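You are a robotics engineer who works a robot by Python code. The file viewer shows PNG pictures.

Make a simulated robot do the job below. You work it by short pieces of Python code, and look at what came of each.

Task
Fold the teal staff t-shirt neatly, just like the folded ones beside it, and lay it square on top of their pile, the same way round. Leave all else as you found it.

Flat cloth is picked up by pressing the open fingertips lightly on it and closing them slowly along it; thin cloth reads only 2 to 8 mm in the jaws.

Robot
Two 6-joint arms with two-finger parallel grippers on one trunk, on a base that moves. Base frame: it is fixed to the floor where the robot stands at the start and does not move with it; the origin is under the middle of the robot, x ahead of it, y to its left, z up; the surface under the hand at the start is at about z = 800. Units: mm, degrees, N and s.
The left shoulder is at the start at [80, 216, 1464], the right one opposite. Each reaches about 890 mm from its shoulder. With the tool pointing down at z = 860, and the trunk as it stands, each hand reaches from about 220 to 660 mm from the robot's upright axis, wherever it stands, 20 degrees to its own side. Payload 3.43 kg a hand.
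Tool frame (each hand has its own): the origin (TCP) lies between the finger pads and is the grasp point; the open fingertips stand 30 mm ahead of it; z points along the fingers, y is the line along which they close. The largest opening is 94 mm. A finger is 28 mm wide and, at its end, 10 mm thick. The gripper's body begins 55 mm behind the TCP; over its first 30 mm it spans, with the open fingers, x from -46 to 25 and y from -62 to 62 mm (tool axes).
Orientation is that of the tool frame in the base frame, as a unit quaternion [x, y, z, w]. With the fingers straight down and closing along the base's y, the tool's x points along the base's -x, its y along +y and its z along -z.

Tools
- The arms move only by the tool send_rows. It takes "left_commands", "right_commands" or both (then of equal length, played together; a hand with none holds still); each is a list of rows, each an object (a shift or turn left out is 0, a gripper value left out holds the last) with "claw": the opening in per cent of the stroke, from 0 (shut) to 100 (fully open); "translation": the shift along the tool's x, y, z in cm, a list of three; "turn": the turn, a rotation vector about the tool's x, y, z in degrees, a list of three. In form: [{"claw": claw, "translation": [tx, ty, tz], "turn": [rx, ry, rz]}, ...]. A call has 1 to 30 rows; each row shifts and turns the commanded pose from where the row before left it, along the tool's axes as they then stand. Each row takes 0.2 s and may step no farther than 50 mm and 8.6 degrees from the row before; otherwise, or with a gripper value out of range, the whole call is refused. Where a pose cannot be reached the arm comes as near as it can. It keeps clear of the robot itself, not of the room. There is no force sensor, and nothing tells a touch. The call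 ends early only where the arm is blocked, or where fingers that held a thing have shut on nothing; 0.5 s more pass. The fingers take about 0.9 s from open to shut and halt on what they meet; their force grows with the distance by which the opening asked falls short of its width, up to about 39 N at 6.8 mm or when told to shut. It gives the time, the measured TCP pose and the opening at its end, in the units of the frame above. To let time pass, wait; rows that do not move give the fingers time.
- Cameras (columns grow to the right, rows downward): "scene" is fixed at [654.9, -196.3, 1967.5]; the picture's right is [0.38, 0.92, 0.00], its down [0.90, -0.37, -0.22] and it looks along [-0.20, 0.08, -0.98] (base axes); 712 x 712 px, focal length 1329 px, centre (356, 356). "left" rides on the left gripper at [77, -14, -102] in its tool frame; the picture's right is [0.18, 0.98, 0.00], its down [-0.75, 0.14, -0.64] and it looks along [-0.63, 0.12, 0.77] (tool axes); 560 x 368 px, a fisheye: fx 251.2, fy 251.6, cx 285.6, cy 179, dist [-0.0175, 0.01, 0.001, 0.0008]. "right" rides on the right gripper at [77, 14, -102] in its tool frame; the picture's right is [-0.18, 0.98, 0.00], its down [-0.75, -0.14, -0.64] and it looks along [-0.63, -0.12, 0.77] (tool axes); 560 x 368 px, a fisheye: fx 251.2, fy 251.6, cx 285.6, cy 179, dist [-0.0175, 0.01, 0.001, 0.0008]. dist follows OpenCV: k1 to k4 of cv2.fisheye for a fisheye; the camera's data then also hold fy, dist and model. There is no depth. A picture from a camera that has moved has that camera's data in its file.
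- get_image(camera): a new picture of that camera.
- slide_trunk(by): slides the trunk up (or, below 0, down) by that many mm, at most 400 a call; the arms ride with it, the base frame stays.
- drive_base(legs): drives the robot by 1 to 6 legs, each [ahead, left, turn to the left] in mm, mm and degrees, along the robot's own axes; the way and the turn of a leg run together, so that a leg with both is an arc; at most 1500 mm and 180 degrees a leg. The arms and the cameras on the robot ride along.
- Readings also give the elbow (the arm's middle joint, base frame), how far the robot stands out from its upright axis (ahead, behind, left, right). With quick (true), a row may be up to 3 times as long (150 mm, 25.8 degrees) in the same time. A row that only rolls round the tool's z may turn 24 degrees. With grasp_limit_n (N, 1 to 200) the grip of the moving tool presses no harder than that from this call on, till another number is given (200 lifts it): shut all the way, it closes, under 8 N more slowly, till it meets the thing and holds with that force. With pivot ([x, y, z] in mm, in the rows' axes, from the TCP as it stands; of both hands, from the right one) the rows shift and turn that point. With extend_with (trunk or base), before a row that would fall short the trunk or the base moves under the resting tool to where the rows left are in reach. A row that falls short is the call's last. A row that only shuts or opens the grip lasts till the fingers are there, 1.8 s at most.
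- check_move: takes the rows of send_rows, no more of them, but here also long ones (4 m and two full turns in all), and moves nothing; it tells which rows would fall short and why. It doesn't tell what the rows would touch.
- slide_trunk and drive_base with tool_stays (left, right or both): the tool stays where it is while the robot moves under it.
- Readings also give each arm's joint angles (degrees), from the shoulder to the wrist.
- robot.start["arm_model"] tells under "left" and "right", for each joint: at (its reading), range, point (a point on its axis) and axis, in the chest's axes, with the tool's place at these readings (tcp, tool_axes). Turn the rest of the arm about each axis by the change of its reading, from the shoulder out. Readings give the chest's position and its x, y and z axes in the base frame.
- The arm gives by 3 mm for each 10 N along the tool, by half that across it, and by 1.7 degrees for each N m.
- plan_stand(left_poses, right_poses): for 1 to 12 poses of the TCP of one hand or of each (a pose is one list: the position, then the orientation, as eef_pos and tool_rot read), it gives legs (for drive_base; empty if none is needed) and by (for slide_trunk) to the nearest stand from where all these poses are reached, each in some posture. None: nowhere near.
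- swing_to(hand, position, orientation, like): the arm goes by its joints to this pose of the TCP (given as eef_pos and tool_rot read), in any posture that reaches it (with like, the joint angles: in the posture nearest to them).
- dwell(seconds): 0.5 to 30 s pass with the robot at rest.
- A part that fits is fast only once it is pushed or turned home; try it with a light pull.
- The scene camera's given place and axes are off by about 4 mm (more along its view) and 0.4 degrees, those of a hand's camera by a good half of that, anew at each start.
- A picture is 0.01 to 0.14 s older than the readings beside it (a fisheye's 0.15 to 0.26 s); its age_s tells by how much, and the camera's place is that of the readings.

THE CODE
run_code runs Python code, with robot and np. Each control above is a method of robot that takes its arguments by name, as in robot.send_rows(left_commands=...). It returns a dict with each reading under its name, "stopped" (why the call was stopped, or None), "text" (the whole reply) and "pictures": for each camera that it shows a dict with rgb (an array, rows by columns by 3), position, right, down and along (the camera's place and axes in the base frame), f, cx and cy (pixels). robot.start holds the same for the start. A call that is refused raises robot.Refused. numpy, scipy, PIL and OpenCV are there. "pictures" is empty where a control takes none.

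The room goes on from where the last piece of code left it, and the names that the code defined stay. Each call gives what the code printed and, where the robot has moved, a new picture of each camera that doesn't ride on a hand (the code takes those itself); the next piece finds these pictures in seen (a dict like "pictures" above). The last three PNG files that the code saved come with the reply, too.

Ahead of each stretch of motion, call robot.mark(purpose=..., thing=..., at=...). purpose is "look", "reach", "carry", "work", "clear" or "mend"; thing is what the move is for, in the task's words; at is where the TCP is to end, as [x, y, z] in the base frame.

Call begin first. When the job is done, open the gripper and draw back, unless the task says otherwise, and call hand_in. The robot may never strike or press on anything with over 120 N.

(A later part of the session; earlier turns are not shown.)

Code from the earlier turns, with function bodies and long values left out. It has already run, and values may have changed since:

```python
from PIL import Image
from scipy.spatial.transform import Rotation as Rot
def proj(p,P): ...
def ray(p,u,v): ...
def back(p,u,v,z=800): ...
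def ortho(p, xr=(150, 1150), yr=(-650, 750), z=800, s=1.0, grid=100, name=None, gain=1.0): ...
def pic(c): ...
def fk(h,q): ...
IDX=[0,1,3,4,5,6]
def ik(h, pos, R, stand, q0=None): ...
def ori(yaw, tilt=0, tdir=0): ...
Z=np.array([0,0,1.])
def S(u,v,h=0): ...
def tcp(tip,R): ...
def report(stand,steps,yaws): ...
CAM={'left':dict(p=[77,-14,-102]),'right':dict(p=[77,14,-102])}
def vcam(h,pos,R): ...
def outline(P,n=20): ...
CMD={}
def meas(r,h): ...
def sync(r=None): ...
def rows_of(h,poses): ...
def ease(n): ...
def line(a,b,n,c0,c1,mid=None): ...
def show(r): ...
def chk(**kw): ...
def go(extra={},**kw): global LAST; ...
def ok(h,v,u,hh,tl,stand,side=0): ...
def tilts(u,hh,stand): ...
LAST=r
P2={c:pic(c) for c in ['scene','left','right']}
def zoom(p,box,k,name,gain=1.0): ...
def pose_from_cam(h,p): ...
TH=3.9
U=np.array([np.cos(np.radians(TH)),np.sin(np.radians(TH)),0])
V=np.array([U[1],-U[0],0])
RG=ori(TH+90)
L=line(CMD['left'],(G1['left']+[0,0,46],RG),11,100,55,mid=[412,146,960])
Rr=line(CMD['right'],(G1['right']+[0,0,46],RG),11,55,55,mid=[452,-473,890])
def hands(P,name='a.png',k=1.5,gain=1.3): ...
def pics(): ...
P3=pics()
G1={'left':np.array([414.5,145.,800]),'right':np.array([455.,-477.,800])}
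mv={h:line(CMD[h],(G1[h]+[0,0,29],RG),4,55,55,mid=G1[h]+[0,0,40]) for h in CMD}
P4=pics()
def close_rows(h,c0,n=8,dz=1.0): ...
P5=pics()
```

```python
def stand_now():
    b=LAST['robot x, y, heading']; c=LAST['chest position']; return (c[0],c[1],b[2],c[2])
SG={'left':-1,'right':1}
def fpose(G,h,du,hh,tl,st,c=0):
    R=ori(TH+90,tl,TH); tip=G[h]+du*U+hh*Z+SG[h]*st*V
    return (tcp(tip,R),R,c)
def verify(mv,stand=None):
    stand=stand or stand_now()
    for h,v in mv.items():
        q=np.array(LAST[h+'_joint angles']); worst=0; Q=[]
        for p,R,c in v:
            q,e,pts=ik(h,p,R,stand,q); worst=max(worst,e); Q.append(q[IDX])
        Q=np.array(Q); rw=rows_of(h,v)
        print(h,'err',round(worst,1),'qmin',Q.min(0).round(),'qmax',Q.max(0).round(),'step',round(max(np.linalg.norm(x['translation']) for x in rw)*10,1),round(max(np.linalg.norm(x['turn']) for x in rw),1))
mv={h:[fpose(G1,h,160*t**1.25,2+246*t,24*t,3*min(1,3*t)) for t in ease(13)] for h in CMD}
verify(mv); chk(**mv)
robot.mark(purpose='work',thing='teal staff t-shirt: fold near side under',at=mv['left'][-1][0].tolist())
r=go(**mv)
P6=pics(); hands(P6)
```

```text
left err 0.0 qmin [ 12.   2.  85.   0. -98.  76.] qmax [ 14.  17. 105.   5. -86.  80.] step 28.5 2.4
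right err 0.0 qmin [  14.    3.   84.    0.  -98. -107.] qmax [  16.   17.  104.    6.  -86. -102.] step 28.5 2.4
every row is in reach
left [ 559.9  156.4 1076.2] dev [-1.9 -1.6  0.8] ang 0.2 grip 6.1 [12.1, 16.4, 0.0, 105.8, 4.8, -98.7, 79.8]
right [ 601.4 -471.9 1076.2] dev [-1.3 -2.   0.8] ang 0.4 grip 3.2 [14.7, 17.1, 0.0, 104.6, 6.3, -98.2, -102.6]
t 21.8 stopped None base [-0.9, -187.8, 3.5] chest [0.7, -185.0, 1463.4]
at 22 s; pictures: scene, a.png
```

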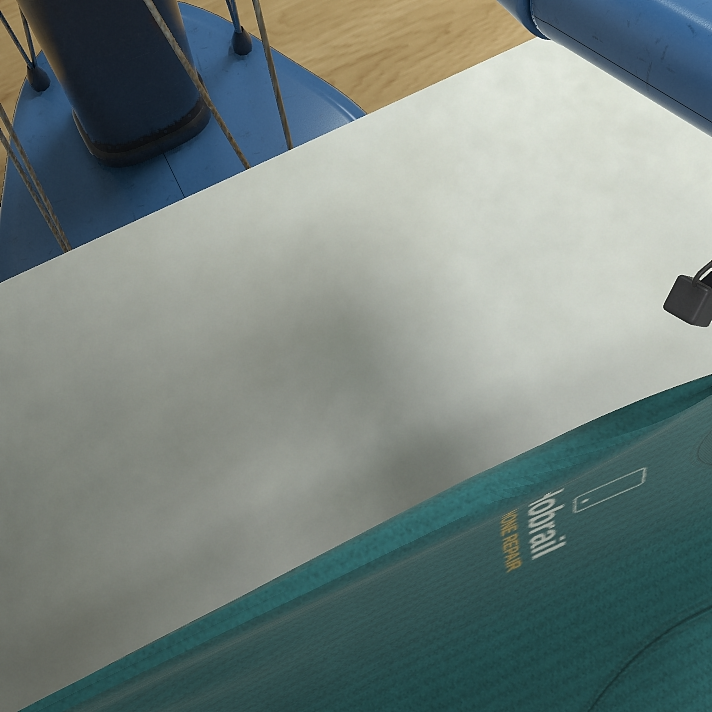

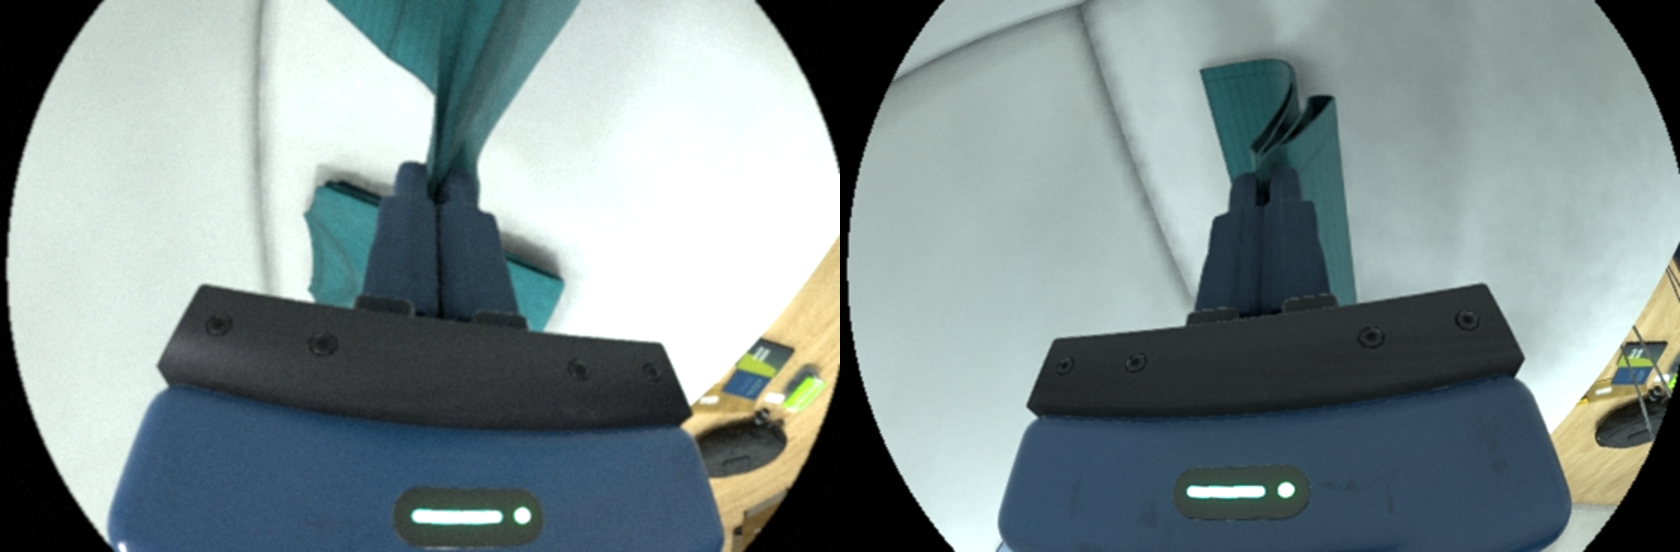

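```python
P6=pics()
zoom(P6['right'],(200,10,400,220),5,'a.png',1.5)
zoom(P6['left'],(180,0,420,160),5,'b.png',1.2)
```

```text
at 24 s; pictures: a.png, b.png
```

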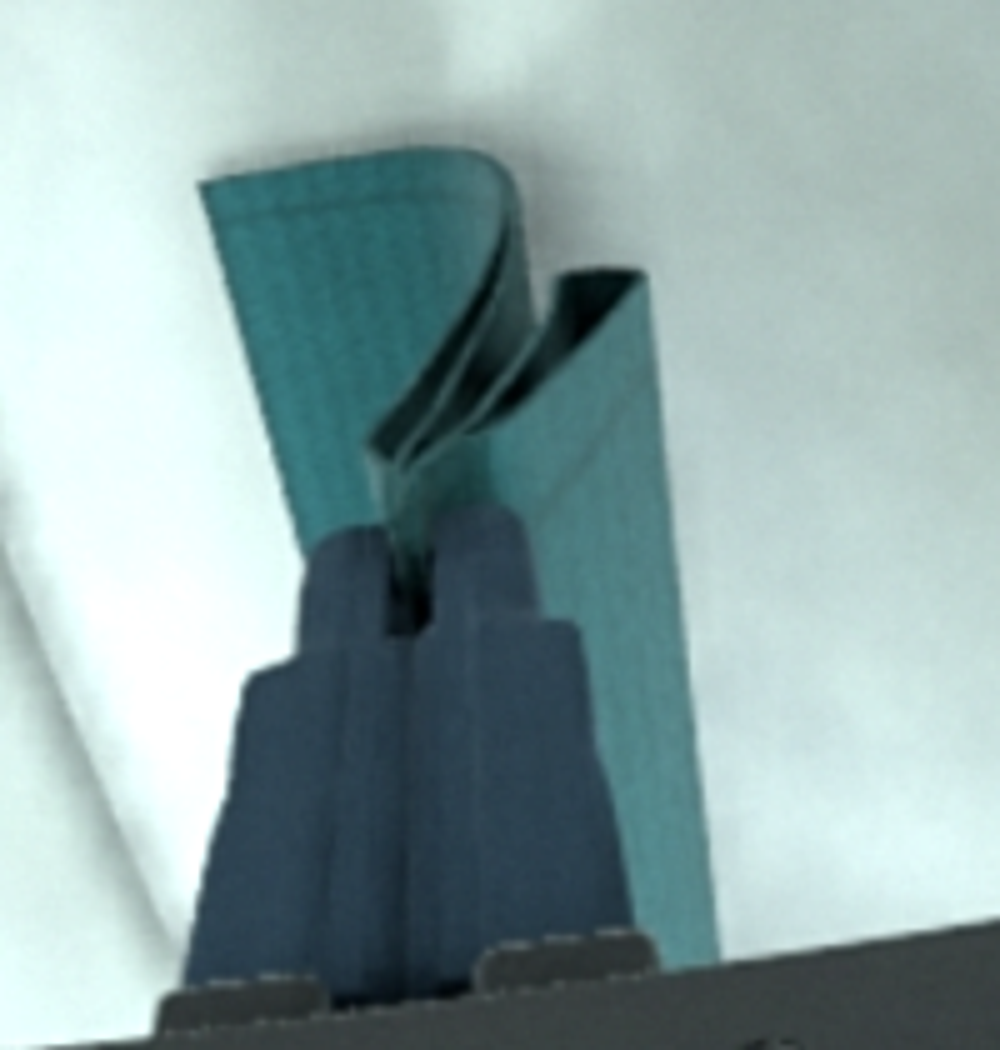

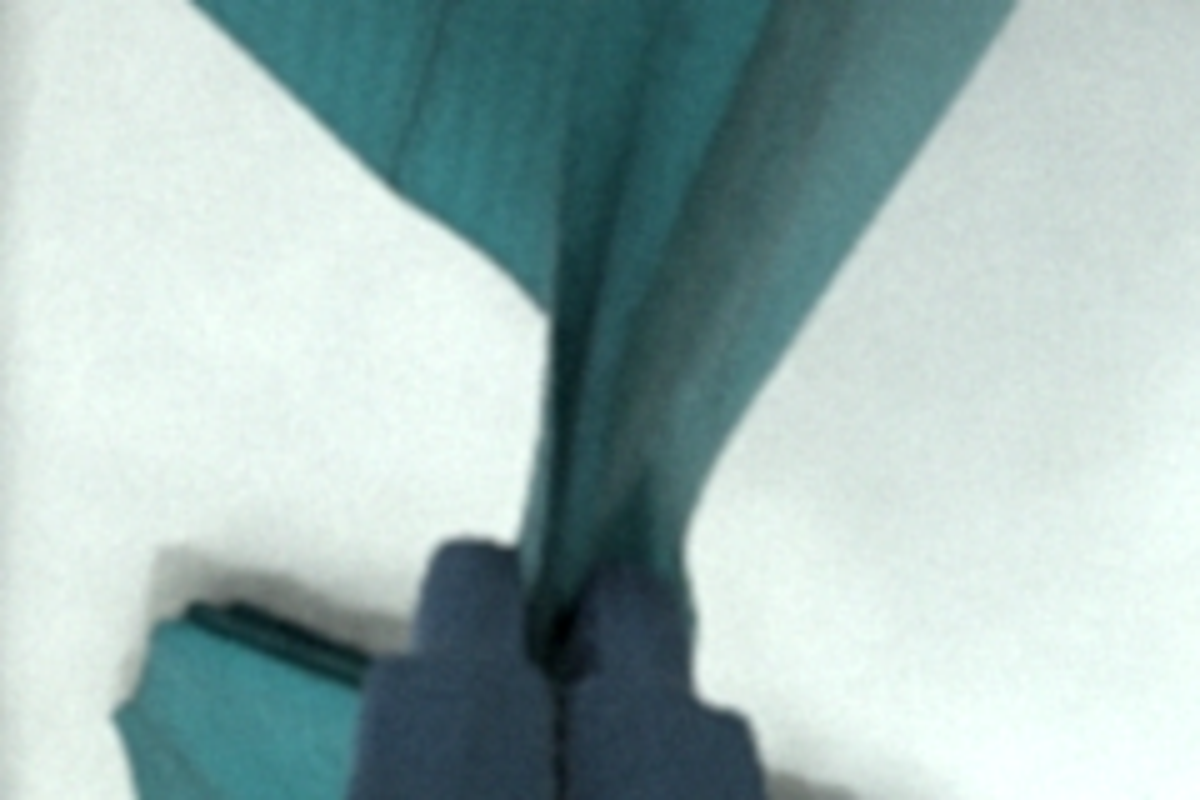

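```python
mv={h:[fpose(G1,h,160-265*t**0.92,248-234*t,24+6*t,3) for t in ease(16)] for h in CMD}
verify(mv); chk(**mv)
robot.mark(purpose='work',thing='teal staff t-shirt: lay the near fold down',at=mv['left'][-1][0].tolist())
r=go(**mv)
P7=pics(); hands(P7)
ortho(P7['scene'],xr=(150,850),yr=(-520,330),z=805,s=1.4,grid=50,gain=1.3,name='b.png')
```

```text
left err 0.0 qmin [ 13. -29. 105.   5. -97.  47.] qmax [ 34.  14. 115.  21. -53.  79.] step 28.2 0.5
right err 0.0 qmin [  15.  -27.  104.    6.  -97. -139.] qmax [  39.   15.  114.   23.  -55. -103.] step 28.2 0.5
left hand would fall short: row 12, 13, 14, 15, 16 (row 12: the arm would meet the robot's body; short by 21.0 mm and 0.0 degrees; no clear posture reaches the last pose from here; it does with the base 0.0 mm ahead and 100.0 to the left; it does with the tool turned by [8.0, 11.0, 5.0] degrees about the base axes; with extend_with the robot looks for a place from which the rows are in reach)
right hand would fall short: row 11, 12, 13, 14, 15, 16 (row 11: the arm would meet the robot's body; short by 5.0 mm and 0.0 degrees; no clear posture reaches the last pose from here; it does with the base 100.0 mm ahead and 0.0 to the left; it does with the tool turned by [-26.0, -2.0, -15.0] degrees about the base axes; with extend_with the robot looks for a place from which the rows are in reach)
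left [359.1 143.7 903.3] dev [64.5  3.9 63.3] ang 1.4 grip 6.1 [23.8, -21.6, 0.0, 112.9, 11.9, -65.1, 63.9]
right [ 404.6 -483.4  907.2] dev [69.1  4.8 67.2] ang 1.5 grip 3.2 [27.5, -19.4, 0.0, 112.1, 13.8, -67.6, -120.0]
t 27.0 stopped None base [-0.9, -187.8, 3.5] chest [0.1, -185.0, 1463.4]
at 27 s; pictures: scene, a.png, b.png
```

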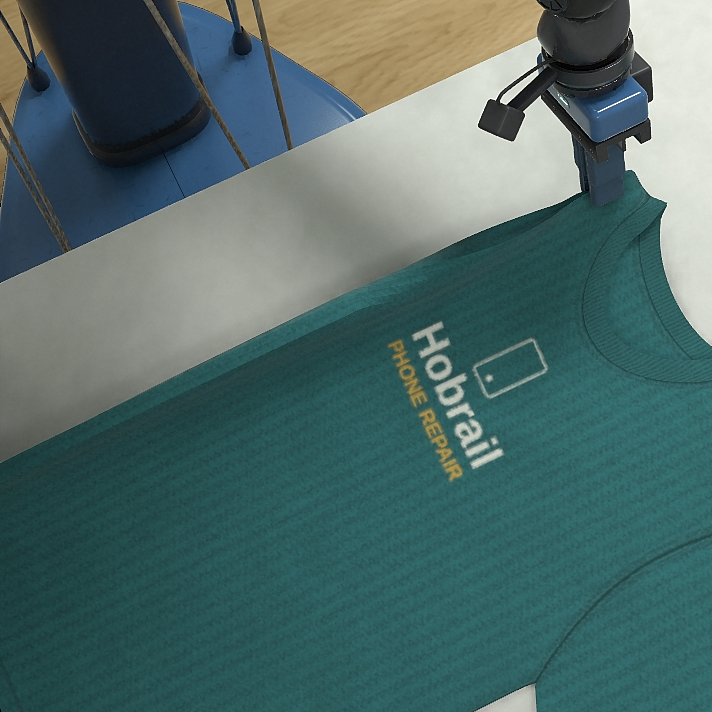

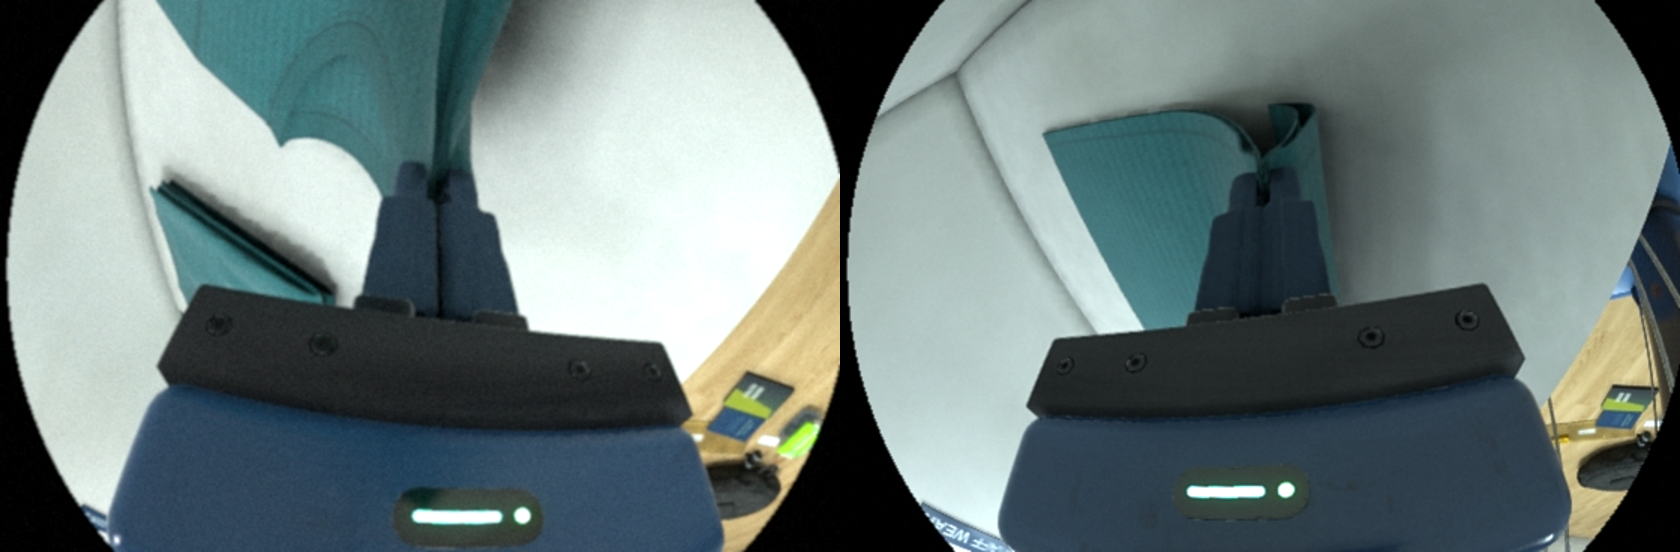

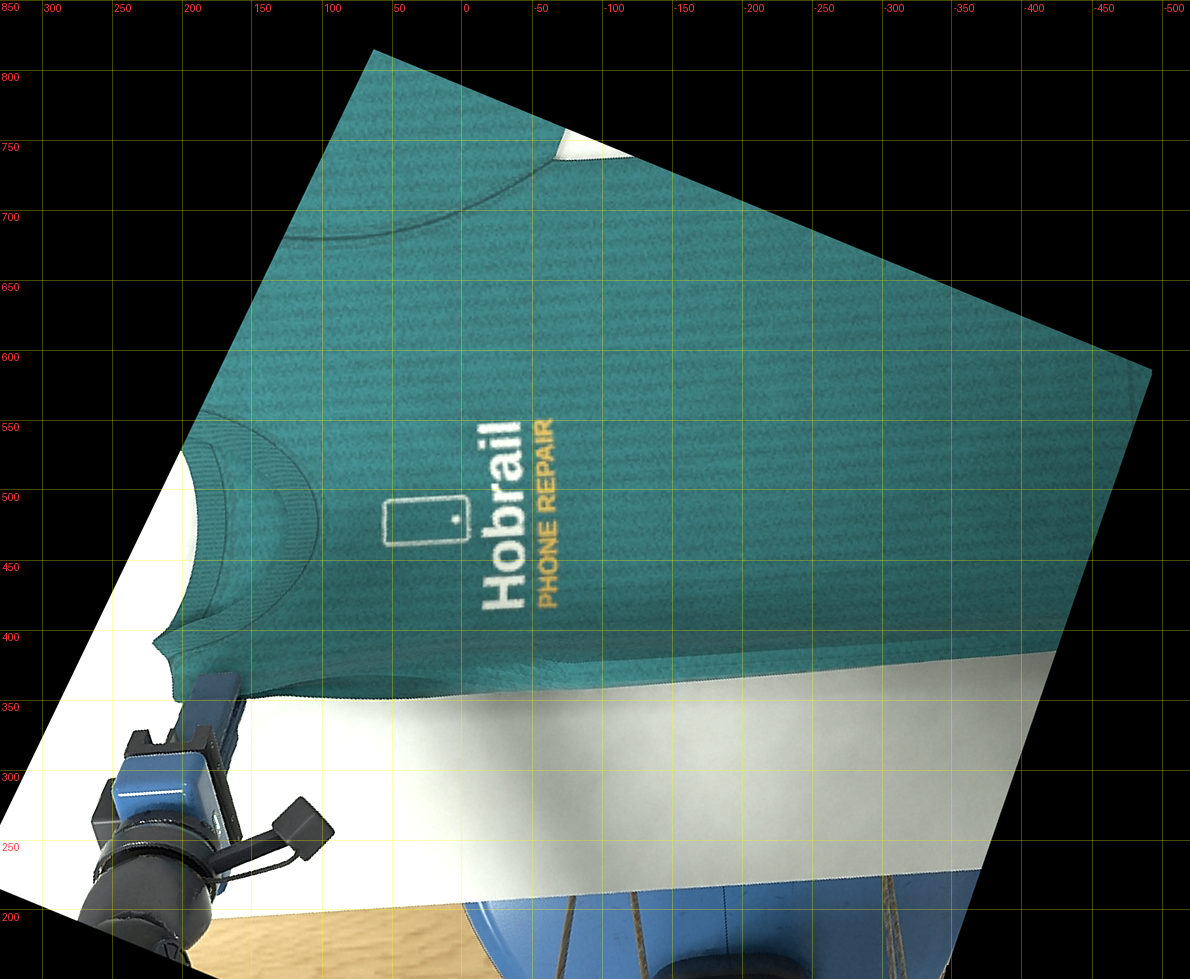

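```python
print(LAST['text'][-700:])
sync()
def tipof(h): p,R=CMD[h]; return p+30*R[:,2]
for h in CMD: d=tipof(h)-G1[h]; print(h,d@U,d@V,d[2])
def chk(**kw):
    r=robot.check_move(**{h+'_commands':rows_of(h,v) for h,v in kw.items()}); print(r['text']); return 'every row is in reach' in r['text'] and 'short' not in r['text']
for du,tl in [(-105,12),(-105,6),(-95,10),(-90,14)]:
    mv={h:line(CMD[h],fpose(G1,h,du,10,tl,3)[:2],6,0,0) for h in CMD}
    print(du,tl); verify(mv); chk(**mv)
```

```text
4, 907.2]
right_tool_rot: [0.707, -0.663, 0.168, -0.18]
right_grip_width: 3.2
right_joint angles: [27.5, -19.4, 0.0, 112.1, 13.8, -67.6, -120.0]
right_elbow: [15.0, -360.0, 1110.0]
right hand out of reach, approached as far as the arm can: row 11 (row 11: the arm would meet the robot's body; short by 5.0 mm and 0.0 degrees)
left joints allow a turn about the tool's z of: [230.0, -100.0]
right joints allow a turn about the tool's z of: [290.0, -50.0]
trunk travel left (down, up): [-795.0, 45.0]
robot x, y, heading: [-0.9, -187.8, 3.5]
stands out: [410.0, 340.0, 360.0, 430.0]
chest position: [0.1, -185.0, 1463.4]
chest axes: [[0.998, 0.0633, 0.0001], [-0.0633, 0.998, 0.0], [-0.0001, 0.0, 1.0]]
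left -41.002888633945695 -2.5923747831034554 76.95887372678828
right -36.400522842575015 2.9785854376729684 80.8372872339362
-105 12
left err 0.0 qmin [ 24. -22. 104.   5. -73.  64.] qmax [ 24. -20. 112.  11. -66.  65.] step 17.7 3.5
right err 0.0 qmin [  27.  -19.  103.    6.  -74. -120.] qmax [  28.  -19.  111.   13.  -68. -120.] step 18.9 3.4
right hand would fall short: row 2, 3 (row 2: the arm would meet the robot's body; short by 6.0 mm and 1.0 degrees; another posture of the arm reaches the last pose; with extend_with the robot looks for a place from which the rows are in reach)
-105 6
left err 0.0 qmin [ 22. -21. 102.   2. -80.  65.] qmax [ 24. -17. 112.  11. -67.  68.] step 17.2 4.7
right err 0.0 qmin [  25.  -19.  101.    3.  -80. -119.] qmax [  27.  -16.  111.   12.  -69. -116.] step 18.4 4.7
every row is in reach
-95 10
left err 0.0 qmin [ 23. -21. 103.   4. -75.  64.] qmax [ 24. -18. 112.  11. -67.  67.] step 16.2 3.9
right err 0.0 qmin [  26.  -19.  102.    5.  -76. -120.] qmax [  27.  -17.  111.   13.  -69. -117.] step 17.5 3.9
every row is in reach
-90 14
left err 0.0 qmin [ 24. -21. 103.   6. -71.  64.] qmax [ 24. -19. 112.  11. -66.  66.] step 16.0 3.0
right err 0.0 qmin [  27.  -19.  102.    7.  -72. -120.] qmax [  27.  -18.  111.   13.  -68. -119.] step 17.2 3.0
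every row is in reach
at 27 s; pictures: scene
```

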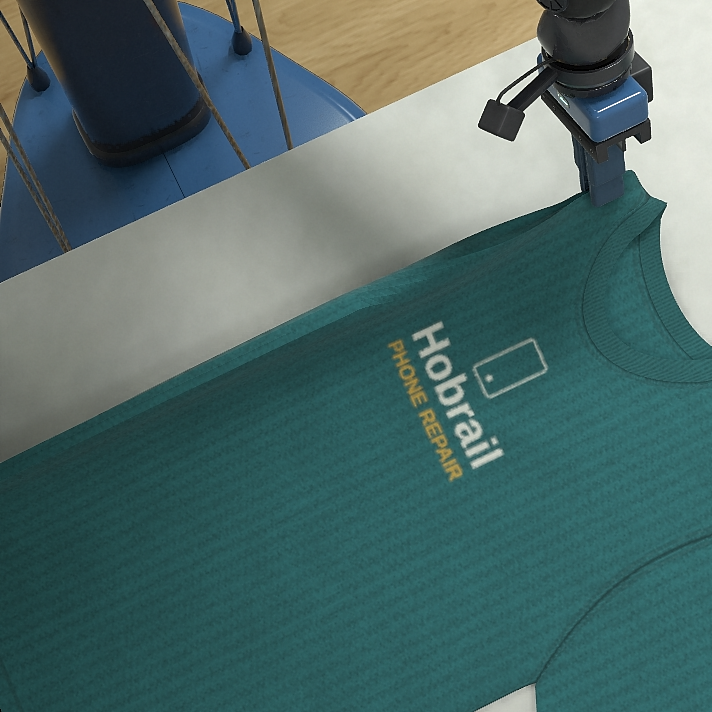

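```python
mv={h:line(CMD[h],fpose(G1,h,-105,10,7,3)[:2],6,0,0) for h in CMD}
if chk(**mv):
    robot.mark(purpose='work',thing='teal staff t-shirt: lay the near fold down',at=mv['left'][-1][0].tolist())
    r=go(**mv)
    P8=pics(); hands(P8)
    zoom(P8['right'],(100,30,400,200),4,'b.png',1.6)
    ortho(P8['scene'],xr=(150,850),yr=(-520,330),z=805,s=1.4,grid=50,gain=1.3,name='c.png')
```

```text
every row is in reach
left [305.9 140.7 839.9] dev [0.  0.1 0.1] ang 0.3 grip 6.1 [22.4, -17.6, 0.0, 102.8, 2.9, -78.9, 67.4]
right [ 347.3 -487.3  840.9] dev [0.5 0.1 1.1] ang 0.4 grip 3.2 [26.0, -16.5, 0.0, 102.1, 3.2, -79.0, -116.5]
t 28.7 stopped None base [-0.9, -187.8, 3.5] chest [0.4, -184.9, 1463.5]
at 29 s; pictures: scene, a.png, b.png, c.png
```

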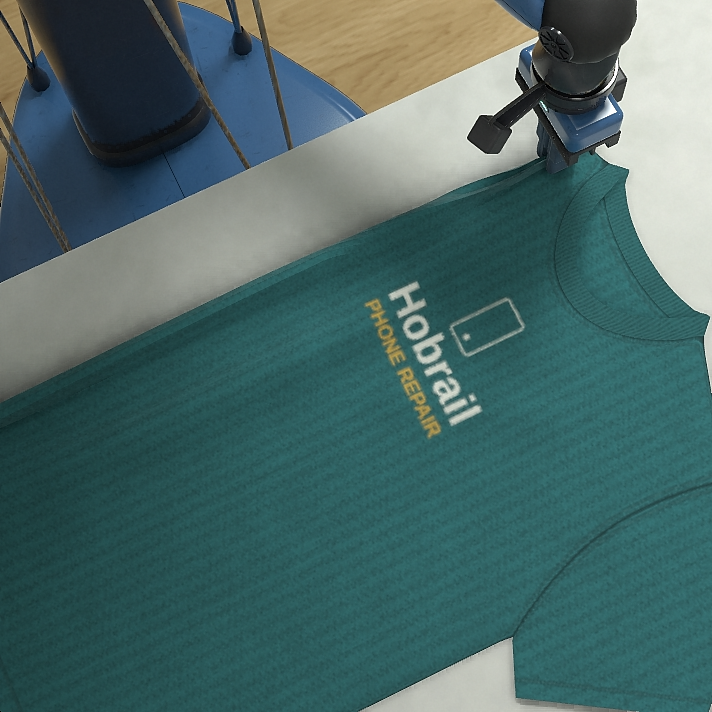

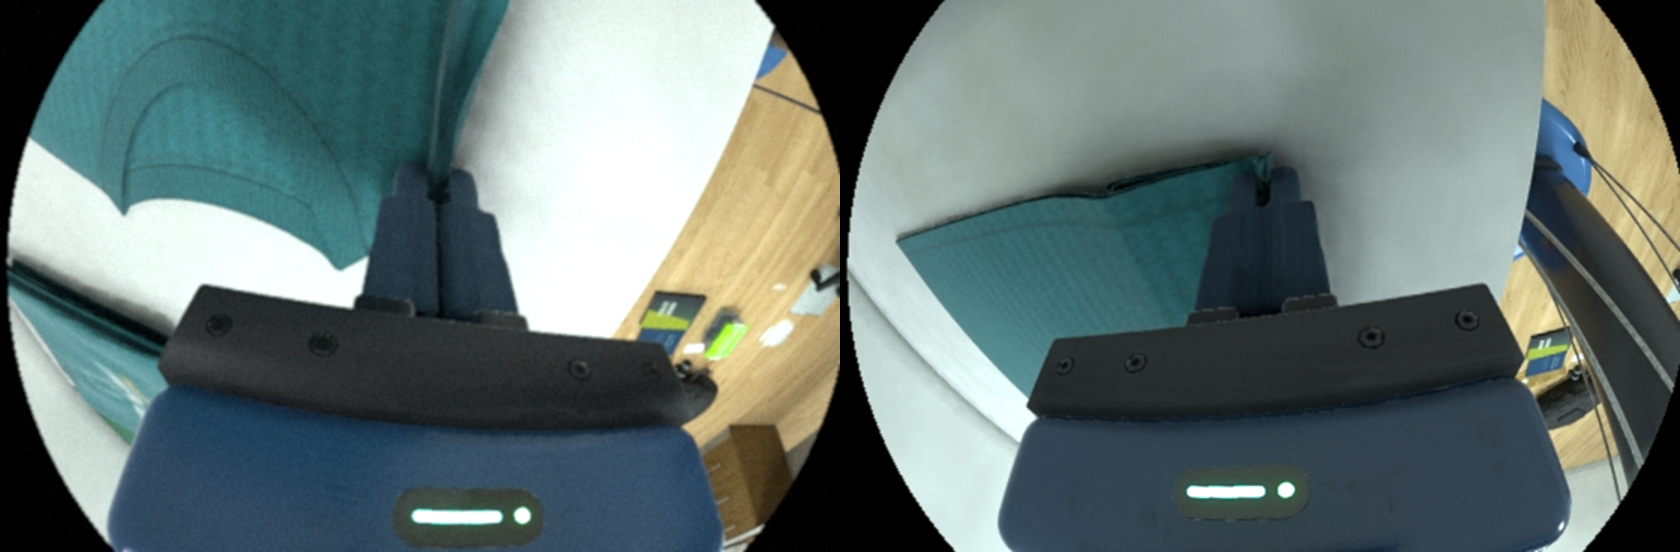

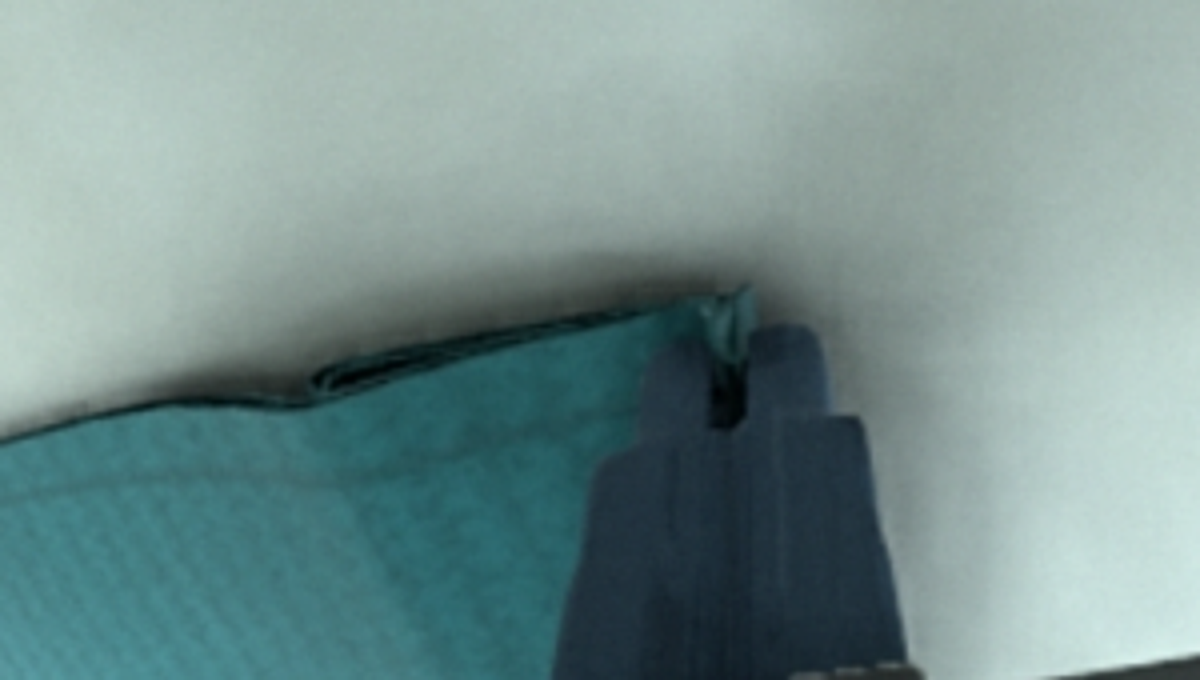

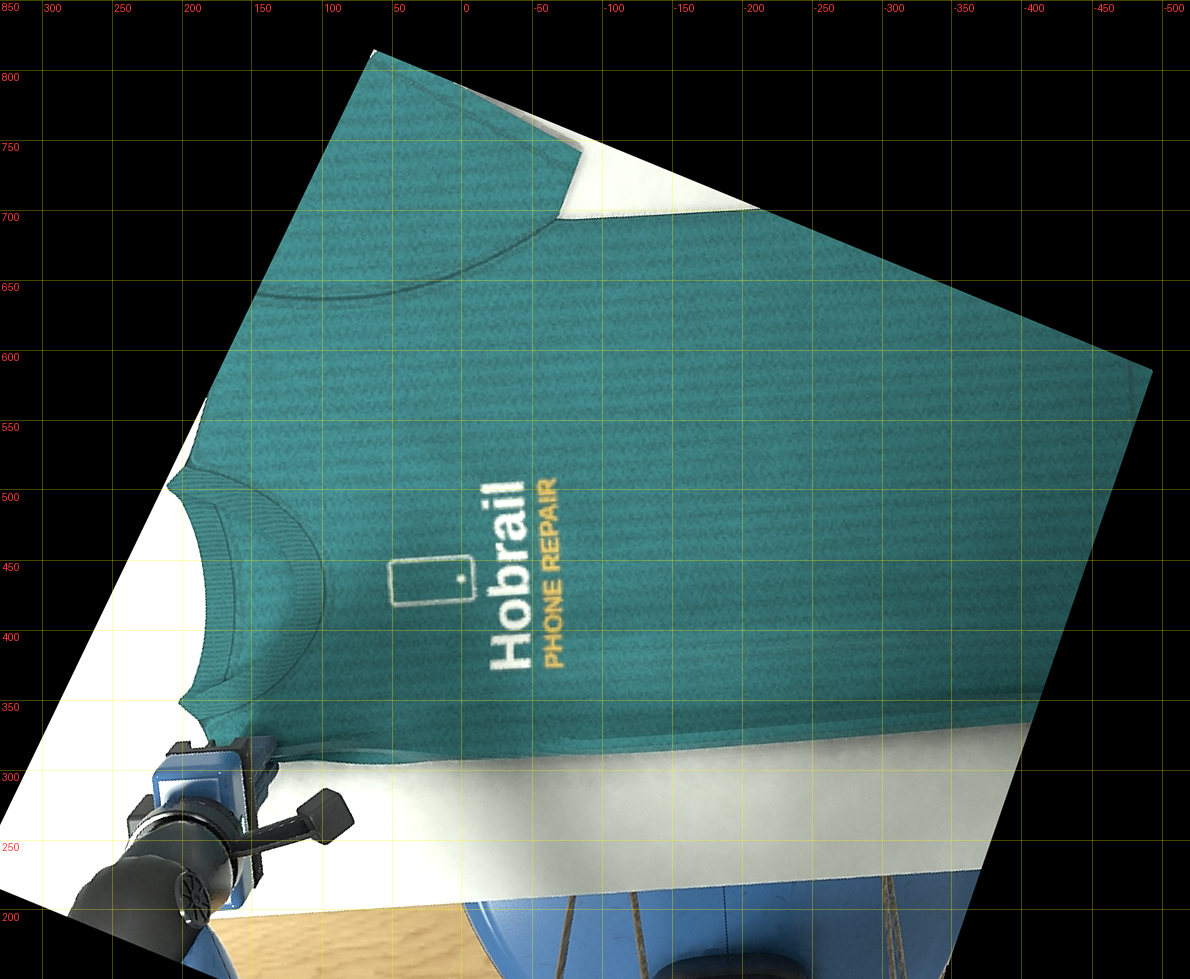

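```python
TH=3.4
U=np.array([np.cos(np.radians(TH)),np.sin(np.radians(TH)),0]); V=np.array([U[1],-U[0],0])
G2={'left':np.array([562,156.,800]),'right':np.array([599,-466.,800])}
st=stand_now()
for bx in (0,-40,-80):
  for cz in (1400,1440,1480,1505):
    stand=(st[0]+bx,st[1]+bx*.06,st[2],cz); out=[]
    for nm,du,hh,tls in [('p',0,2,[0]),('top',-225,238,range(10,81,10))]:
        for tl in tls:
            res=[ik(h,*fpose(G2,h,du,hh,tl,0)[:2],stand) for h in ('left','right')]
            if all(e<.5 for q,e,_ in res): q=res[1][0]; out.append(f"{nm}{tl}:j1 {q[0]:.0f} j2 {q[1]:.0f} j4 {q[3]:.0f} j6 {q[5]:.0f}")
    print(bx,cz,' | '.join(out))
```

```text
0 1400 p0:j1 11 j2 27 j4 60 j6 -87 | top60:j1 54 j2 -37 j4 146 j6 -71 | top70:j1 61 j2 -40 j4 140 j6 -68
0 1440 p0:j1 11 j2 29 j4 48 j6 -78 | top20:j1 27 j2 -13 j4 144 j6 -113 | top30:j1 33 j2 -21 j4 146 j6 -99 | top40:j1 39 j2 -28 j4 146 j6 -85 | top50:j1 47 j2 -34 j4 143 j6 -73 | top60:j1 54 j2 -38 j4 139 j6 -66 | top70:j1 61 j2 -40 j4 133 j6 -64
0 1480 p0:j1 11 j2 35 j4 30 j6 -65 | top20:j1 27 j2 -17 j4 139 j6 -104 | top30:j1 33 j2 -24 j4 140 j6 -90 | top40:j1 39 j2 -30 j4 140 j6 -77 | top50:j1 47 j2 -35 j4 137 j6 -67 | top60:j1 54 j2 -38 j4 132 j6 -62 | top80:j1 66 j2 -38 j4 118 j6 65
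0 1505 top10:j1 23 j2 -12 j4 132 j6 -111 | top20:j1 27 j2 -19 j4 135 j6 -99 | top30:j1 33 j2 -25 j4 136 j6 -85 | top40:j1 39 j2 -31 j4 135 j6 -73 | top50:j1 47 j2 -36 j4 132 j6 -63 | top60:j1 54 j2 -38 j4 127 j6 -59 | top80:j1 66 j2 -37 j4 113 j6 65
-40 1400 p0:j1 11 j2 36 j4 43 j6 -80 | top30:j1 27 j2 -9 j4 146 j6 -109 | top50:j1 37 j2 -25 j4 146 j6 -79 | top60:j1 42 j2 -31 j4 143 j6 -66 | top70:j1 47 j2 -35 j4 138 j6 -57 | top80:j1 50 j2 -37 j4 132 j6 -52
-40 1440 p0:j1 11 j2 44 j4 21 j6 -65 | top20:j1 23 j2 -7 j4 138 j6 -113 | top30:j1 27 j2 -14 j4 141 j6 -100 | top40:j1 32 j2 -22 j4 142 j6 -85 | top50:j1 37 j2 -28 j4 140 j6 -71 | top60:j1 42 j2 -33 j4 137 j6 -59 | top70:j1 47 j2 -36 j4 131 j6 -53
-40 1480 top20:j1 23 j2 -11 j4 134 j6 -104 | top30:j1 27 j2 -18 j4 136 j6 -91 | top40:j1 32 j2 -24 j4 136 j6 -77 | top50:j1 37 j2 -30 j4 134 j6 -64 | top60:j1 42 j2 -33 j4 130 j6 -54 | top70:j1 47 j2 -35 j4 124 j6 -49
-40 1505 top10:j1 20 j2 -6 j4 126 j6 -111 | top20:j1 23 j2 -12 j4 130 j6 -99 | top30:j1 27 j2 -19 j4 132 j6 -86 | top40:j1 32 j2 -25 j4 132 j6 -72 | top50:j1 37 j2 -30 j4 130 j6 -60 | top60:j1 42 j2 -33 j4 125 j6 -51 | top70:j1 47 j2 -34 j4 119 j6 -48 | top80:j1 50 j2 -34 j4 111 j6 49
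-80 1400 top30:j1 23 j2 -4 j4 140 j6 -108 | top40:j1 26 j2 -11 j4 142 j6 -94 | top50:j1 30 j2 -19 j4 142 j6 -78 | top60:j1 34 j2 -25 j4 140 j6 -63 | top70:j1 37 j2 -30 j4 136 j6 -51 | top80:j1 39 j2 -32 j4 130 j6 -43
-80 1440 top20:j1 20 j2 -1 j4 132 j6 -112 | top30:j1 23 j2 -8 j4 136 j6 -100 | top40:j1 26 j2 -15 j4 137 j6 -85 | top50:j1 30 j2 -22 j4 137 j6 -70 | top60:j1 34 j2 -27 j4 134 j6 -57 | top70:j1 37 j2 -30 j4 129 j6 -46 | top80:j1 39 j2 -32 j4 122 j6 -40
-80 1480 top10:j1 18 j2 2 j4 123 j6 -115 | top20:j1 20 j2 -5 j4 128 j6 -104 | top30:j1 23 j2 -12 j4 131 j6 -91 | top40:j1 26 j2 -18 j4 132 j6 -77 | top50:j1 30 j2 -24 j4 130 j6 -63 | top60:j1 34 j2 -28 j4 127 j6 -51 | top70:j1 37 j2 -30 j4 121 j6 -42
-80 1505 top10:j1 18 j2 0 j4 120 j6 -110 | top20:j1 20 j2 -6 j4 125 j6 -99 | top30:j1 23 j2 -13 j4 127 j6 -87 | top40:j1 26 j2 -19 j4 128 j6 -73 | top50:j1 30 j2 -24 j4 126 j6 -59 | top60:j1 34 j2 -28 j4 122 j6 -47 | top70:j1 37 j2 -30 j4 117 j6 -40
at 29 s; pictures: none, as the robot has not moved
```

```python
RG=ori(TH+90)
mv={}
for h in CMD:
    p,R=CMD[h]; p0=p-SG[h]*2.5*V
    a=[(p0,R,0),(p0,R,30),(p0+[-1,0,10],R,40),(p0+[0,0,32],R,50)]
    mv[h]=a+line((a[-1][0],R),(G2[h]+[0,0,62],RG),10,50,55,mid=(p0+G2[h]+[0,0,62])/2*[1,1,0]+[-50,0,925])
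verify(mv)
if chk(**mv):
    robot.mark(purpose='clear',thing='teal staff t-shirt (near fold)',at=mv['left'][3][0].tolist())
    r=go(**{h:v[:2] for h,v in mv.items()})
    robot.mark(purpose='reach',thing='teal staff t-shirt (far fold line, shoulder and hem)',at=(G2['left']+[0,0,30]).tolist())
    r=go(**{h:v[2:] for h,v in mv.items()})
    P9=pics(); hands(P9)
    a=ortho(P9['left'],xr=(250,800),yr=(40,300),z=803,s=1.8,grid=50,gain=1.3)
    b=ortho(P9['right'],xr=(250,800),yr=(-600,-340),z=803,s=1.8,grid=50,gain=1.5)
    W=Image.new('RGB',(a.width*2,a.height)); W.paste(a,(0,0)); W.paste(b,(a.width,0)); W.save('b.png')
    ortho(P9['scene'],xr=(200,850),yr=(-520,330),z=805,s=1.4,grid=50,gain=1.3,name='c.png')
```

```text
left err 0.0 qmin [ 10. -19.  51.  -0. -93.  68.] qmax [ 22.  28. 109.   3. -79.  80.] step 35.8 0.9
right err 0.0 qmin [  11.  -17.   51.    0.  -93. -116.] qmax [  25.   29.  108.    3.  -79. -101.] step 35.3 0.9
every row is in reach
left [306.2 138.4 839.7] dev [ 0.2  0.3 -0.1] ang 0.3 grip 28.1 [21.9, -17.7, 0.0, 102.9, 2.9, -78.8, 67.9]
right [ 347.6 -485.5  839.6] dev [ 0.9 -0.6 -0.2] ang 0.4 grip 28.4 [25.5, -16.6, 0.0, 102.0, 3.1, -78.8, -116.0]
t 30.6 stopped None base [-0.9, -187.8, 3.5] chest [0.5, -185.0, 1463.4]
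left [562.7 155.8 861.7] dev [ 0.7 -0.2 -0.3] ang 0.2 grip 50.0 [10.1, 28.7, 0.0, 50.4, 0.2, -79.1, 79.7]
right [ 599.5 -466.7  862.4] dev [ 0.5 -0.7  0.4] ang 0.2 grip 50.4 [11.7, 28.6, 0.0, 50.7, 0.1, -79.2, -101.3]
t 33.8 stopped None base [-1.1, -187.8, 3.5] chest [-0.0, -185.0, 1463.4]
at 34 s; pictures: scene, a.png, b.png, c.png
```

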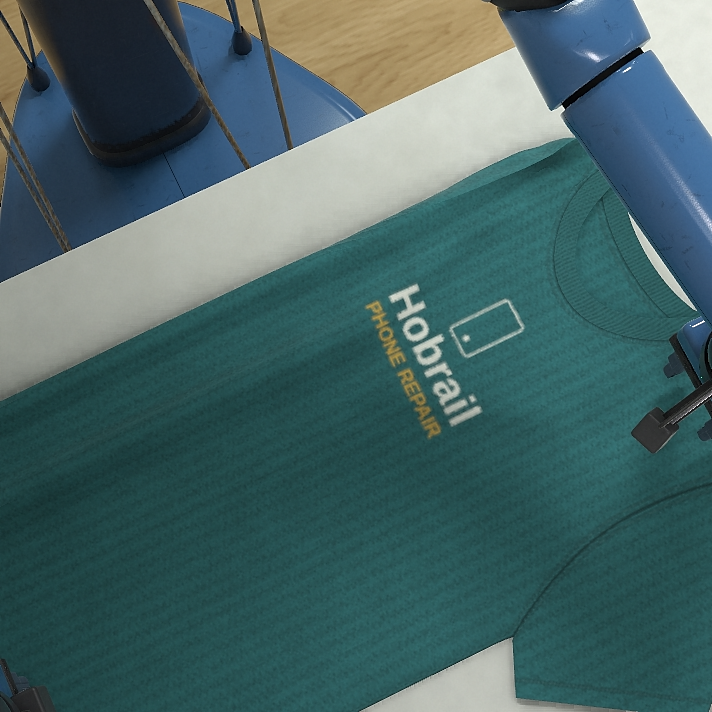

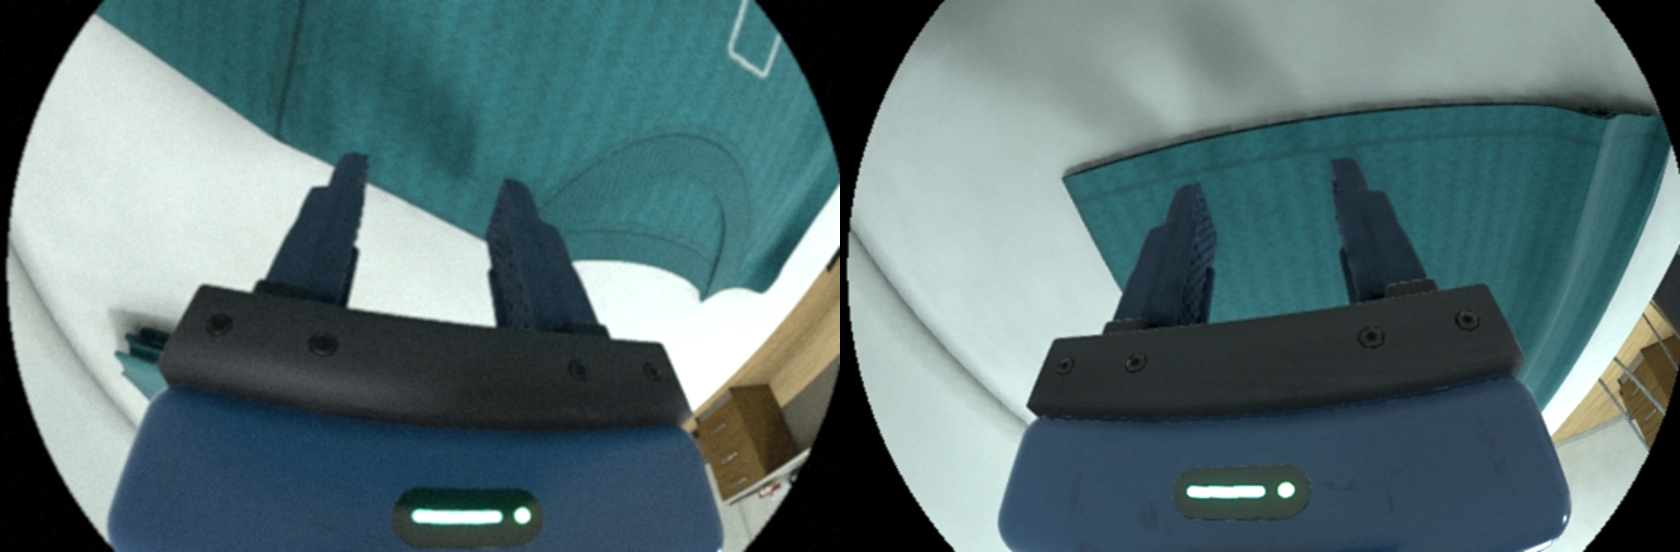

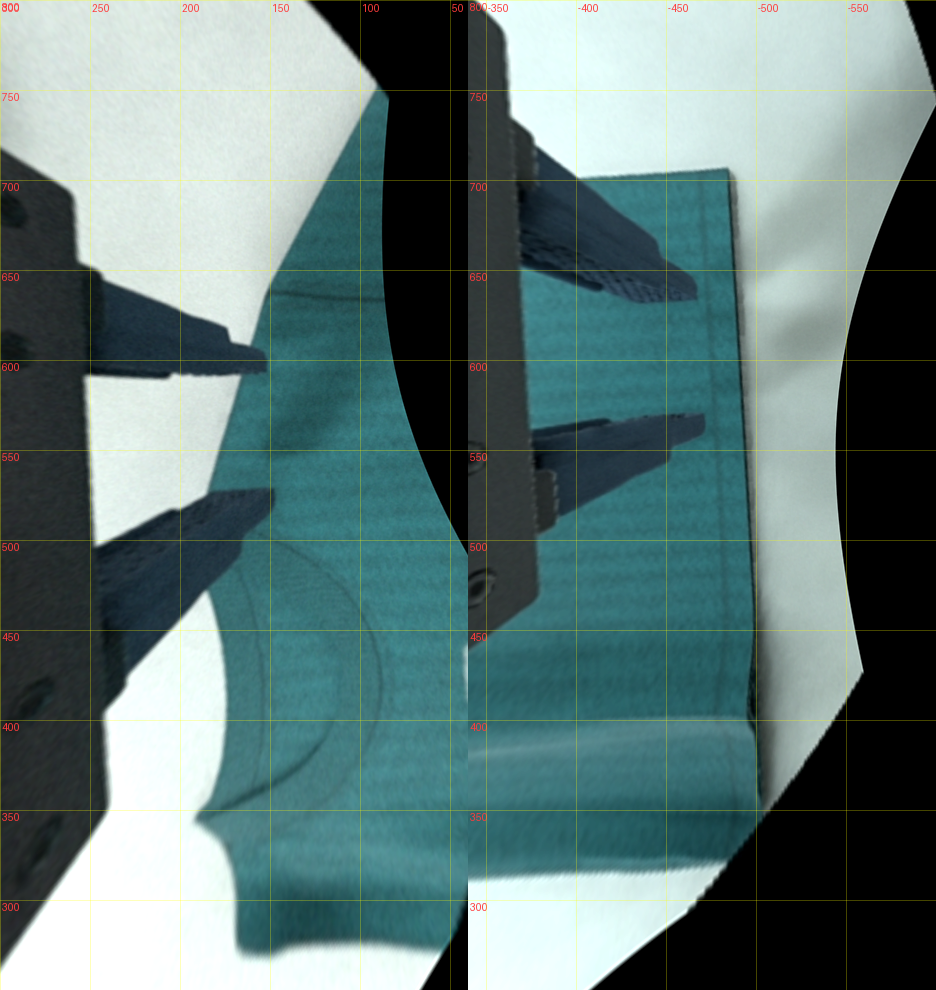

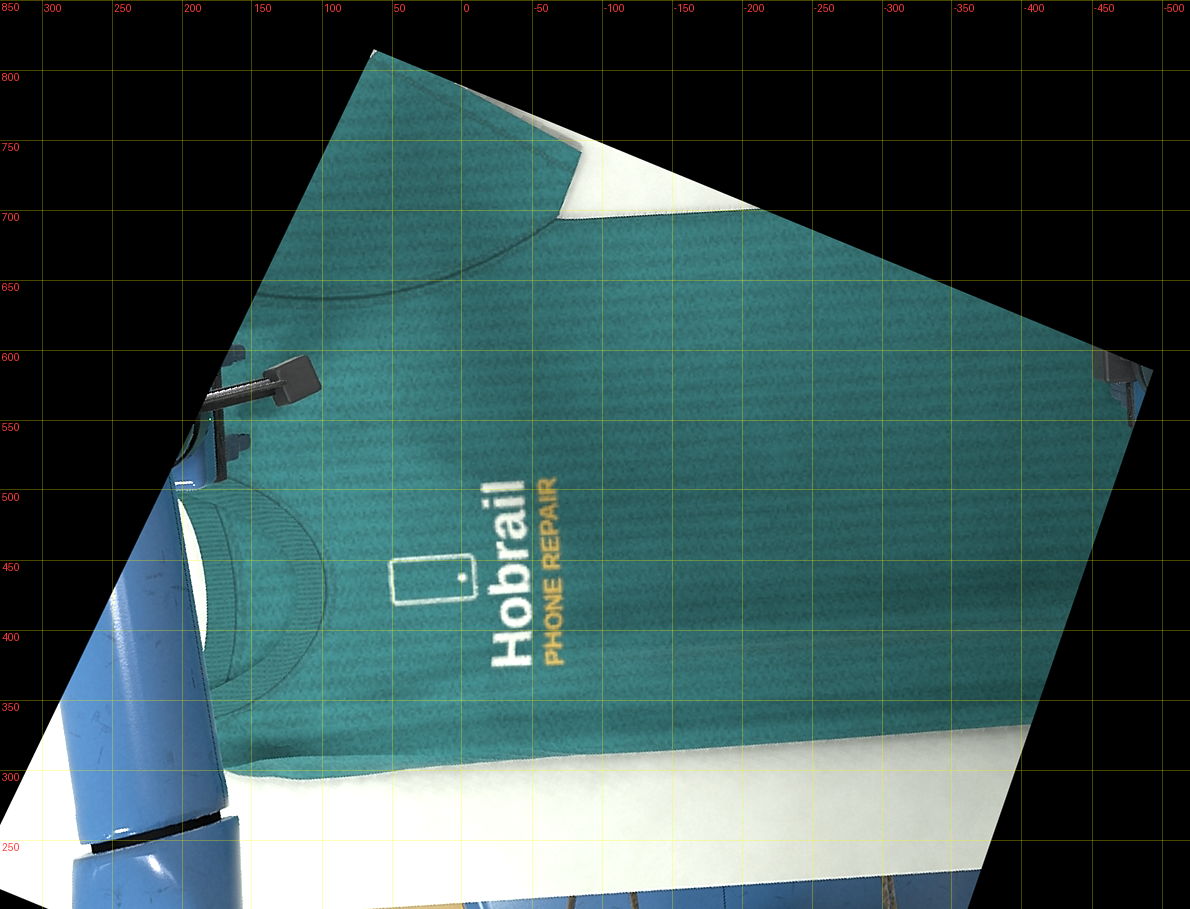

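```python
G2={'left':np.array([558.5,157.5,800]),'right':np.array([596.,-464.5,800])}
mv={}
for h in CMD:
    a=line(CMD[h],(G2[h]+[0,0,29.8],RG),4,55,55,mid=G2[h]+[0,0,45])
    n=12
    b=[(G2[h]+[0,0,29.8+0.4*(i+1)/n]-U*22*(i+1)/n,RG,55*(1-(i+1)/n)) for i in range(n)]
    mv[h]=a+[a[-1]]+b+[b[-1]]*2
if chk(**mv):
    r=go(**mv)
    P10=pics(); hands(P10)
```

```text
every row is in reach
left [539.4 156.5 833.1] dev [2.9 0.3 2.9] ang 0.3 grip 4.3 [10.9, 25.6, 0.0, 49.9, 0.3, -75.6, 78.7]
right [ 576.3 -466.6  832.3] dev [ 2.3 -0.8  2.1] ang 0.5 grip 4.0 [12.1, 25.2, 0.0, 50.5, 0.2, -75.3, -101.9]
t 37.7 stopped None base [-0.9, -187.8, 3.5] chest [-0.3, -185.2, 1463.4]
at 38 s; pictures: scene, a.png
```

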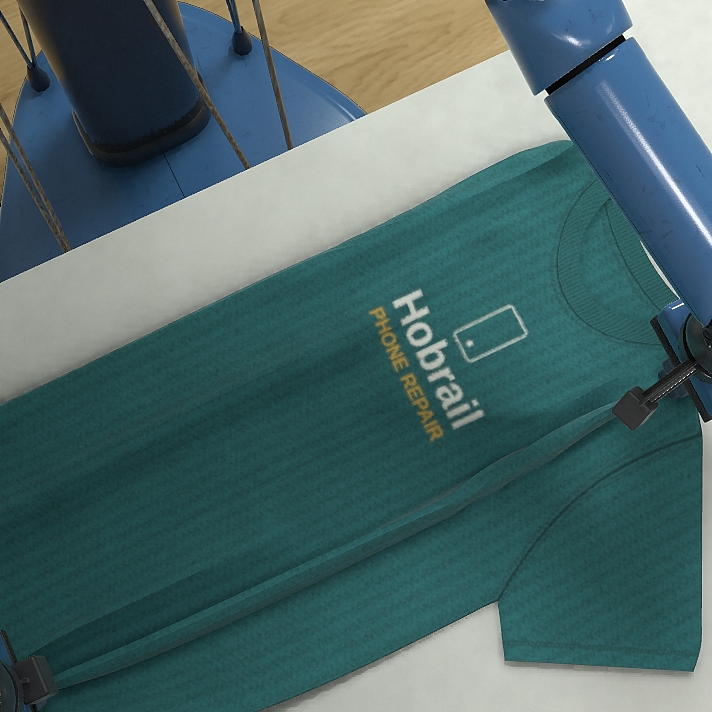

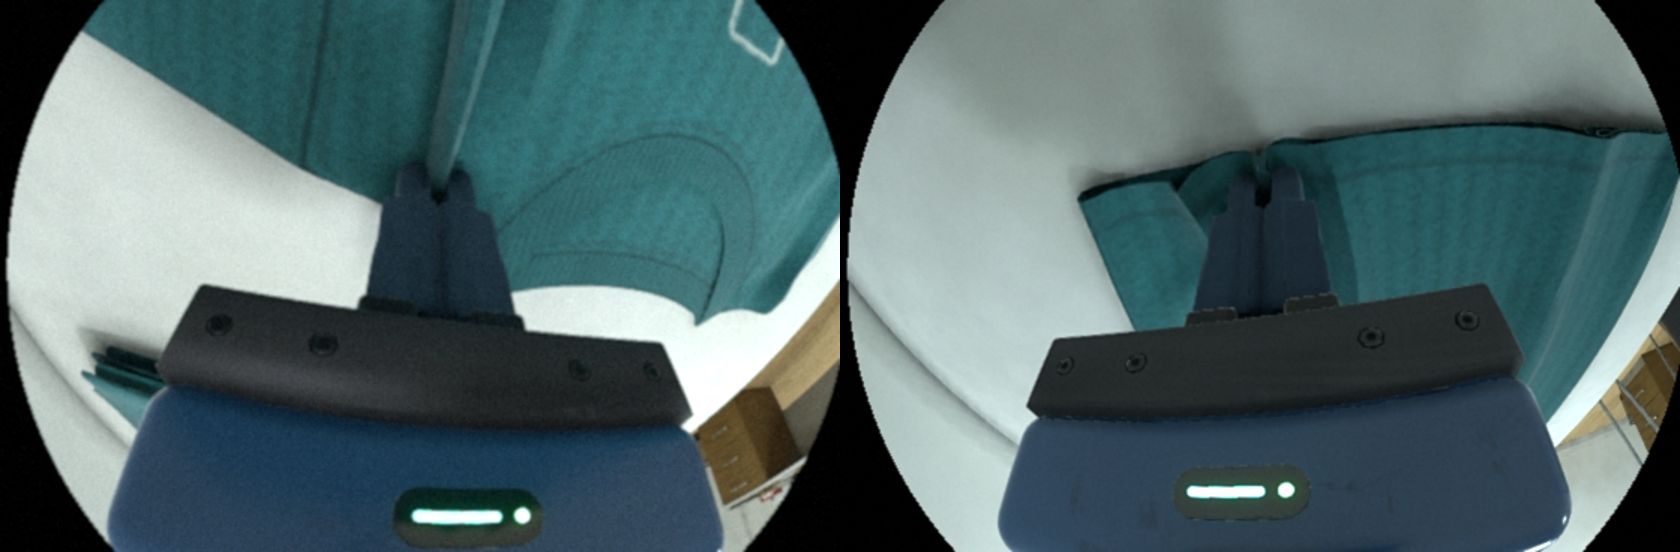

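```python
P10=pics()
zoom(P10['right'],(140,60,380,200),6,'a.png',2.0)
zoom(P10['left'],(180,0,400,170),5,'b.png',1.5)
ortho(P10['scene'],xr=(200,850),yr=(-520,330),z=805,s=1.4,grid=50,gain=1.5,name='c.png')
```

```text
at 38 s; pictures: a.png, b.png, c.png
```

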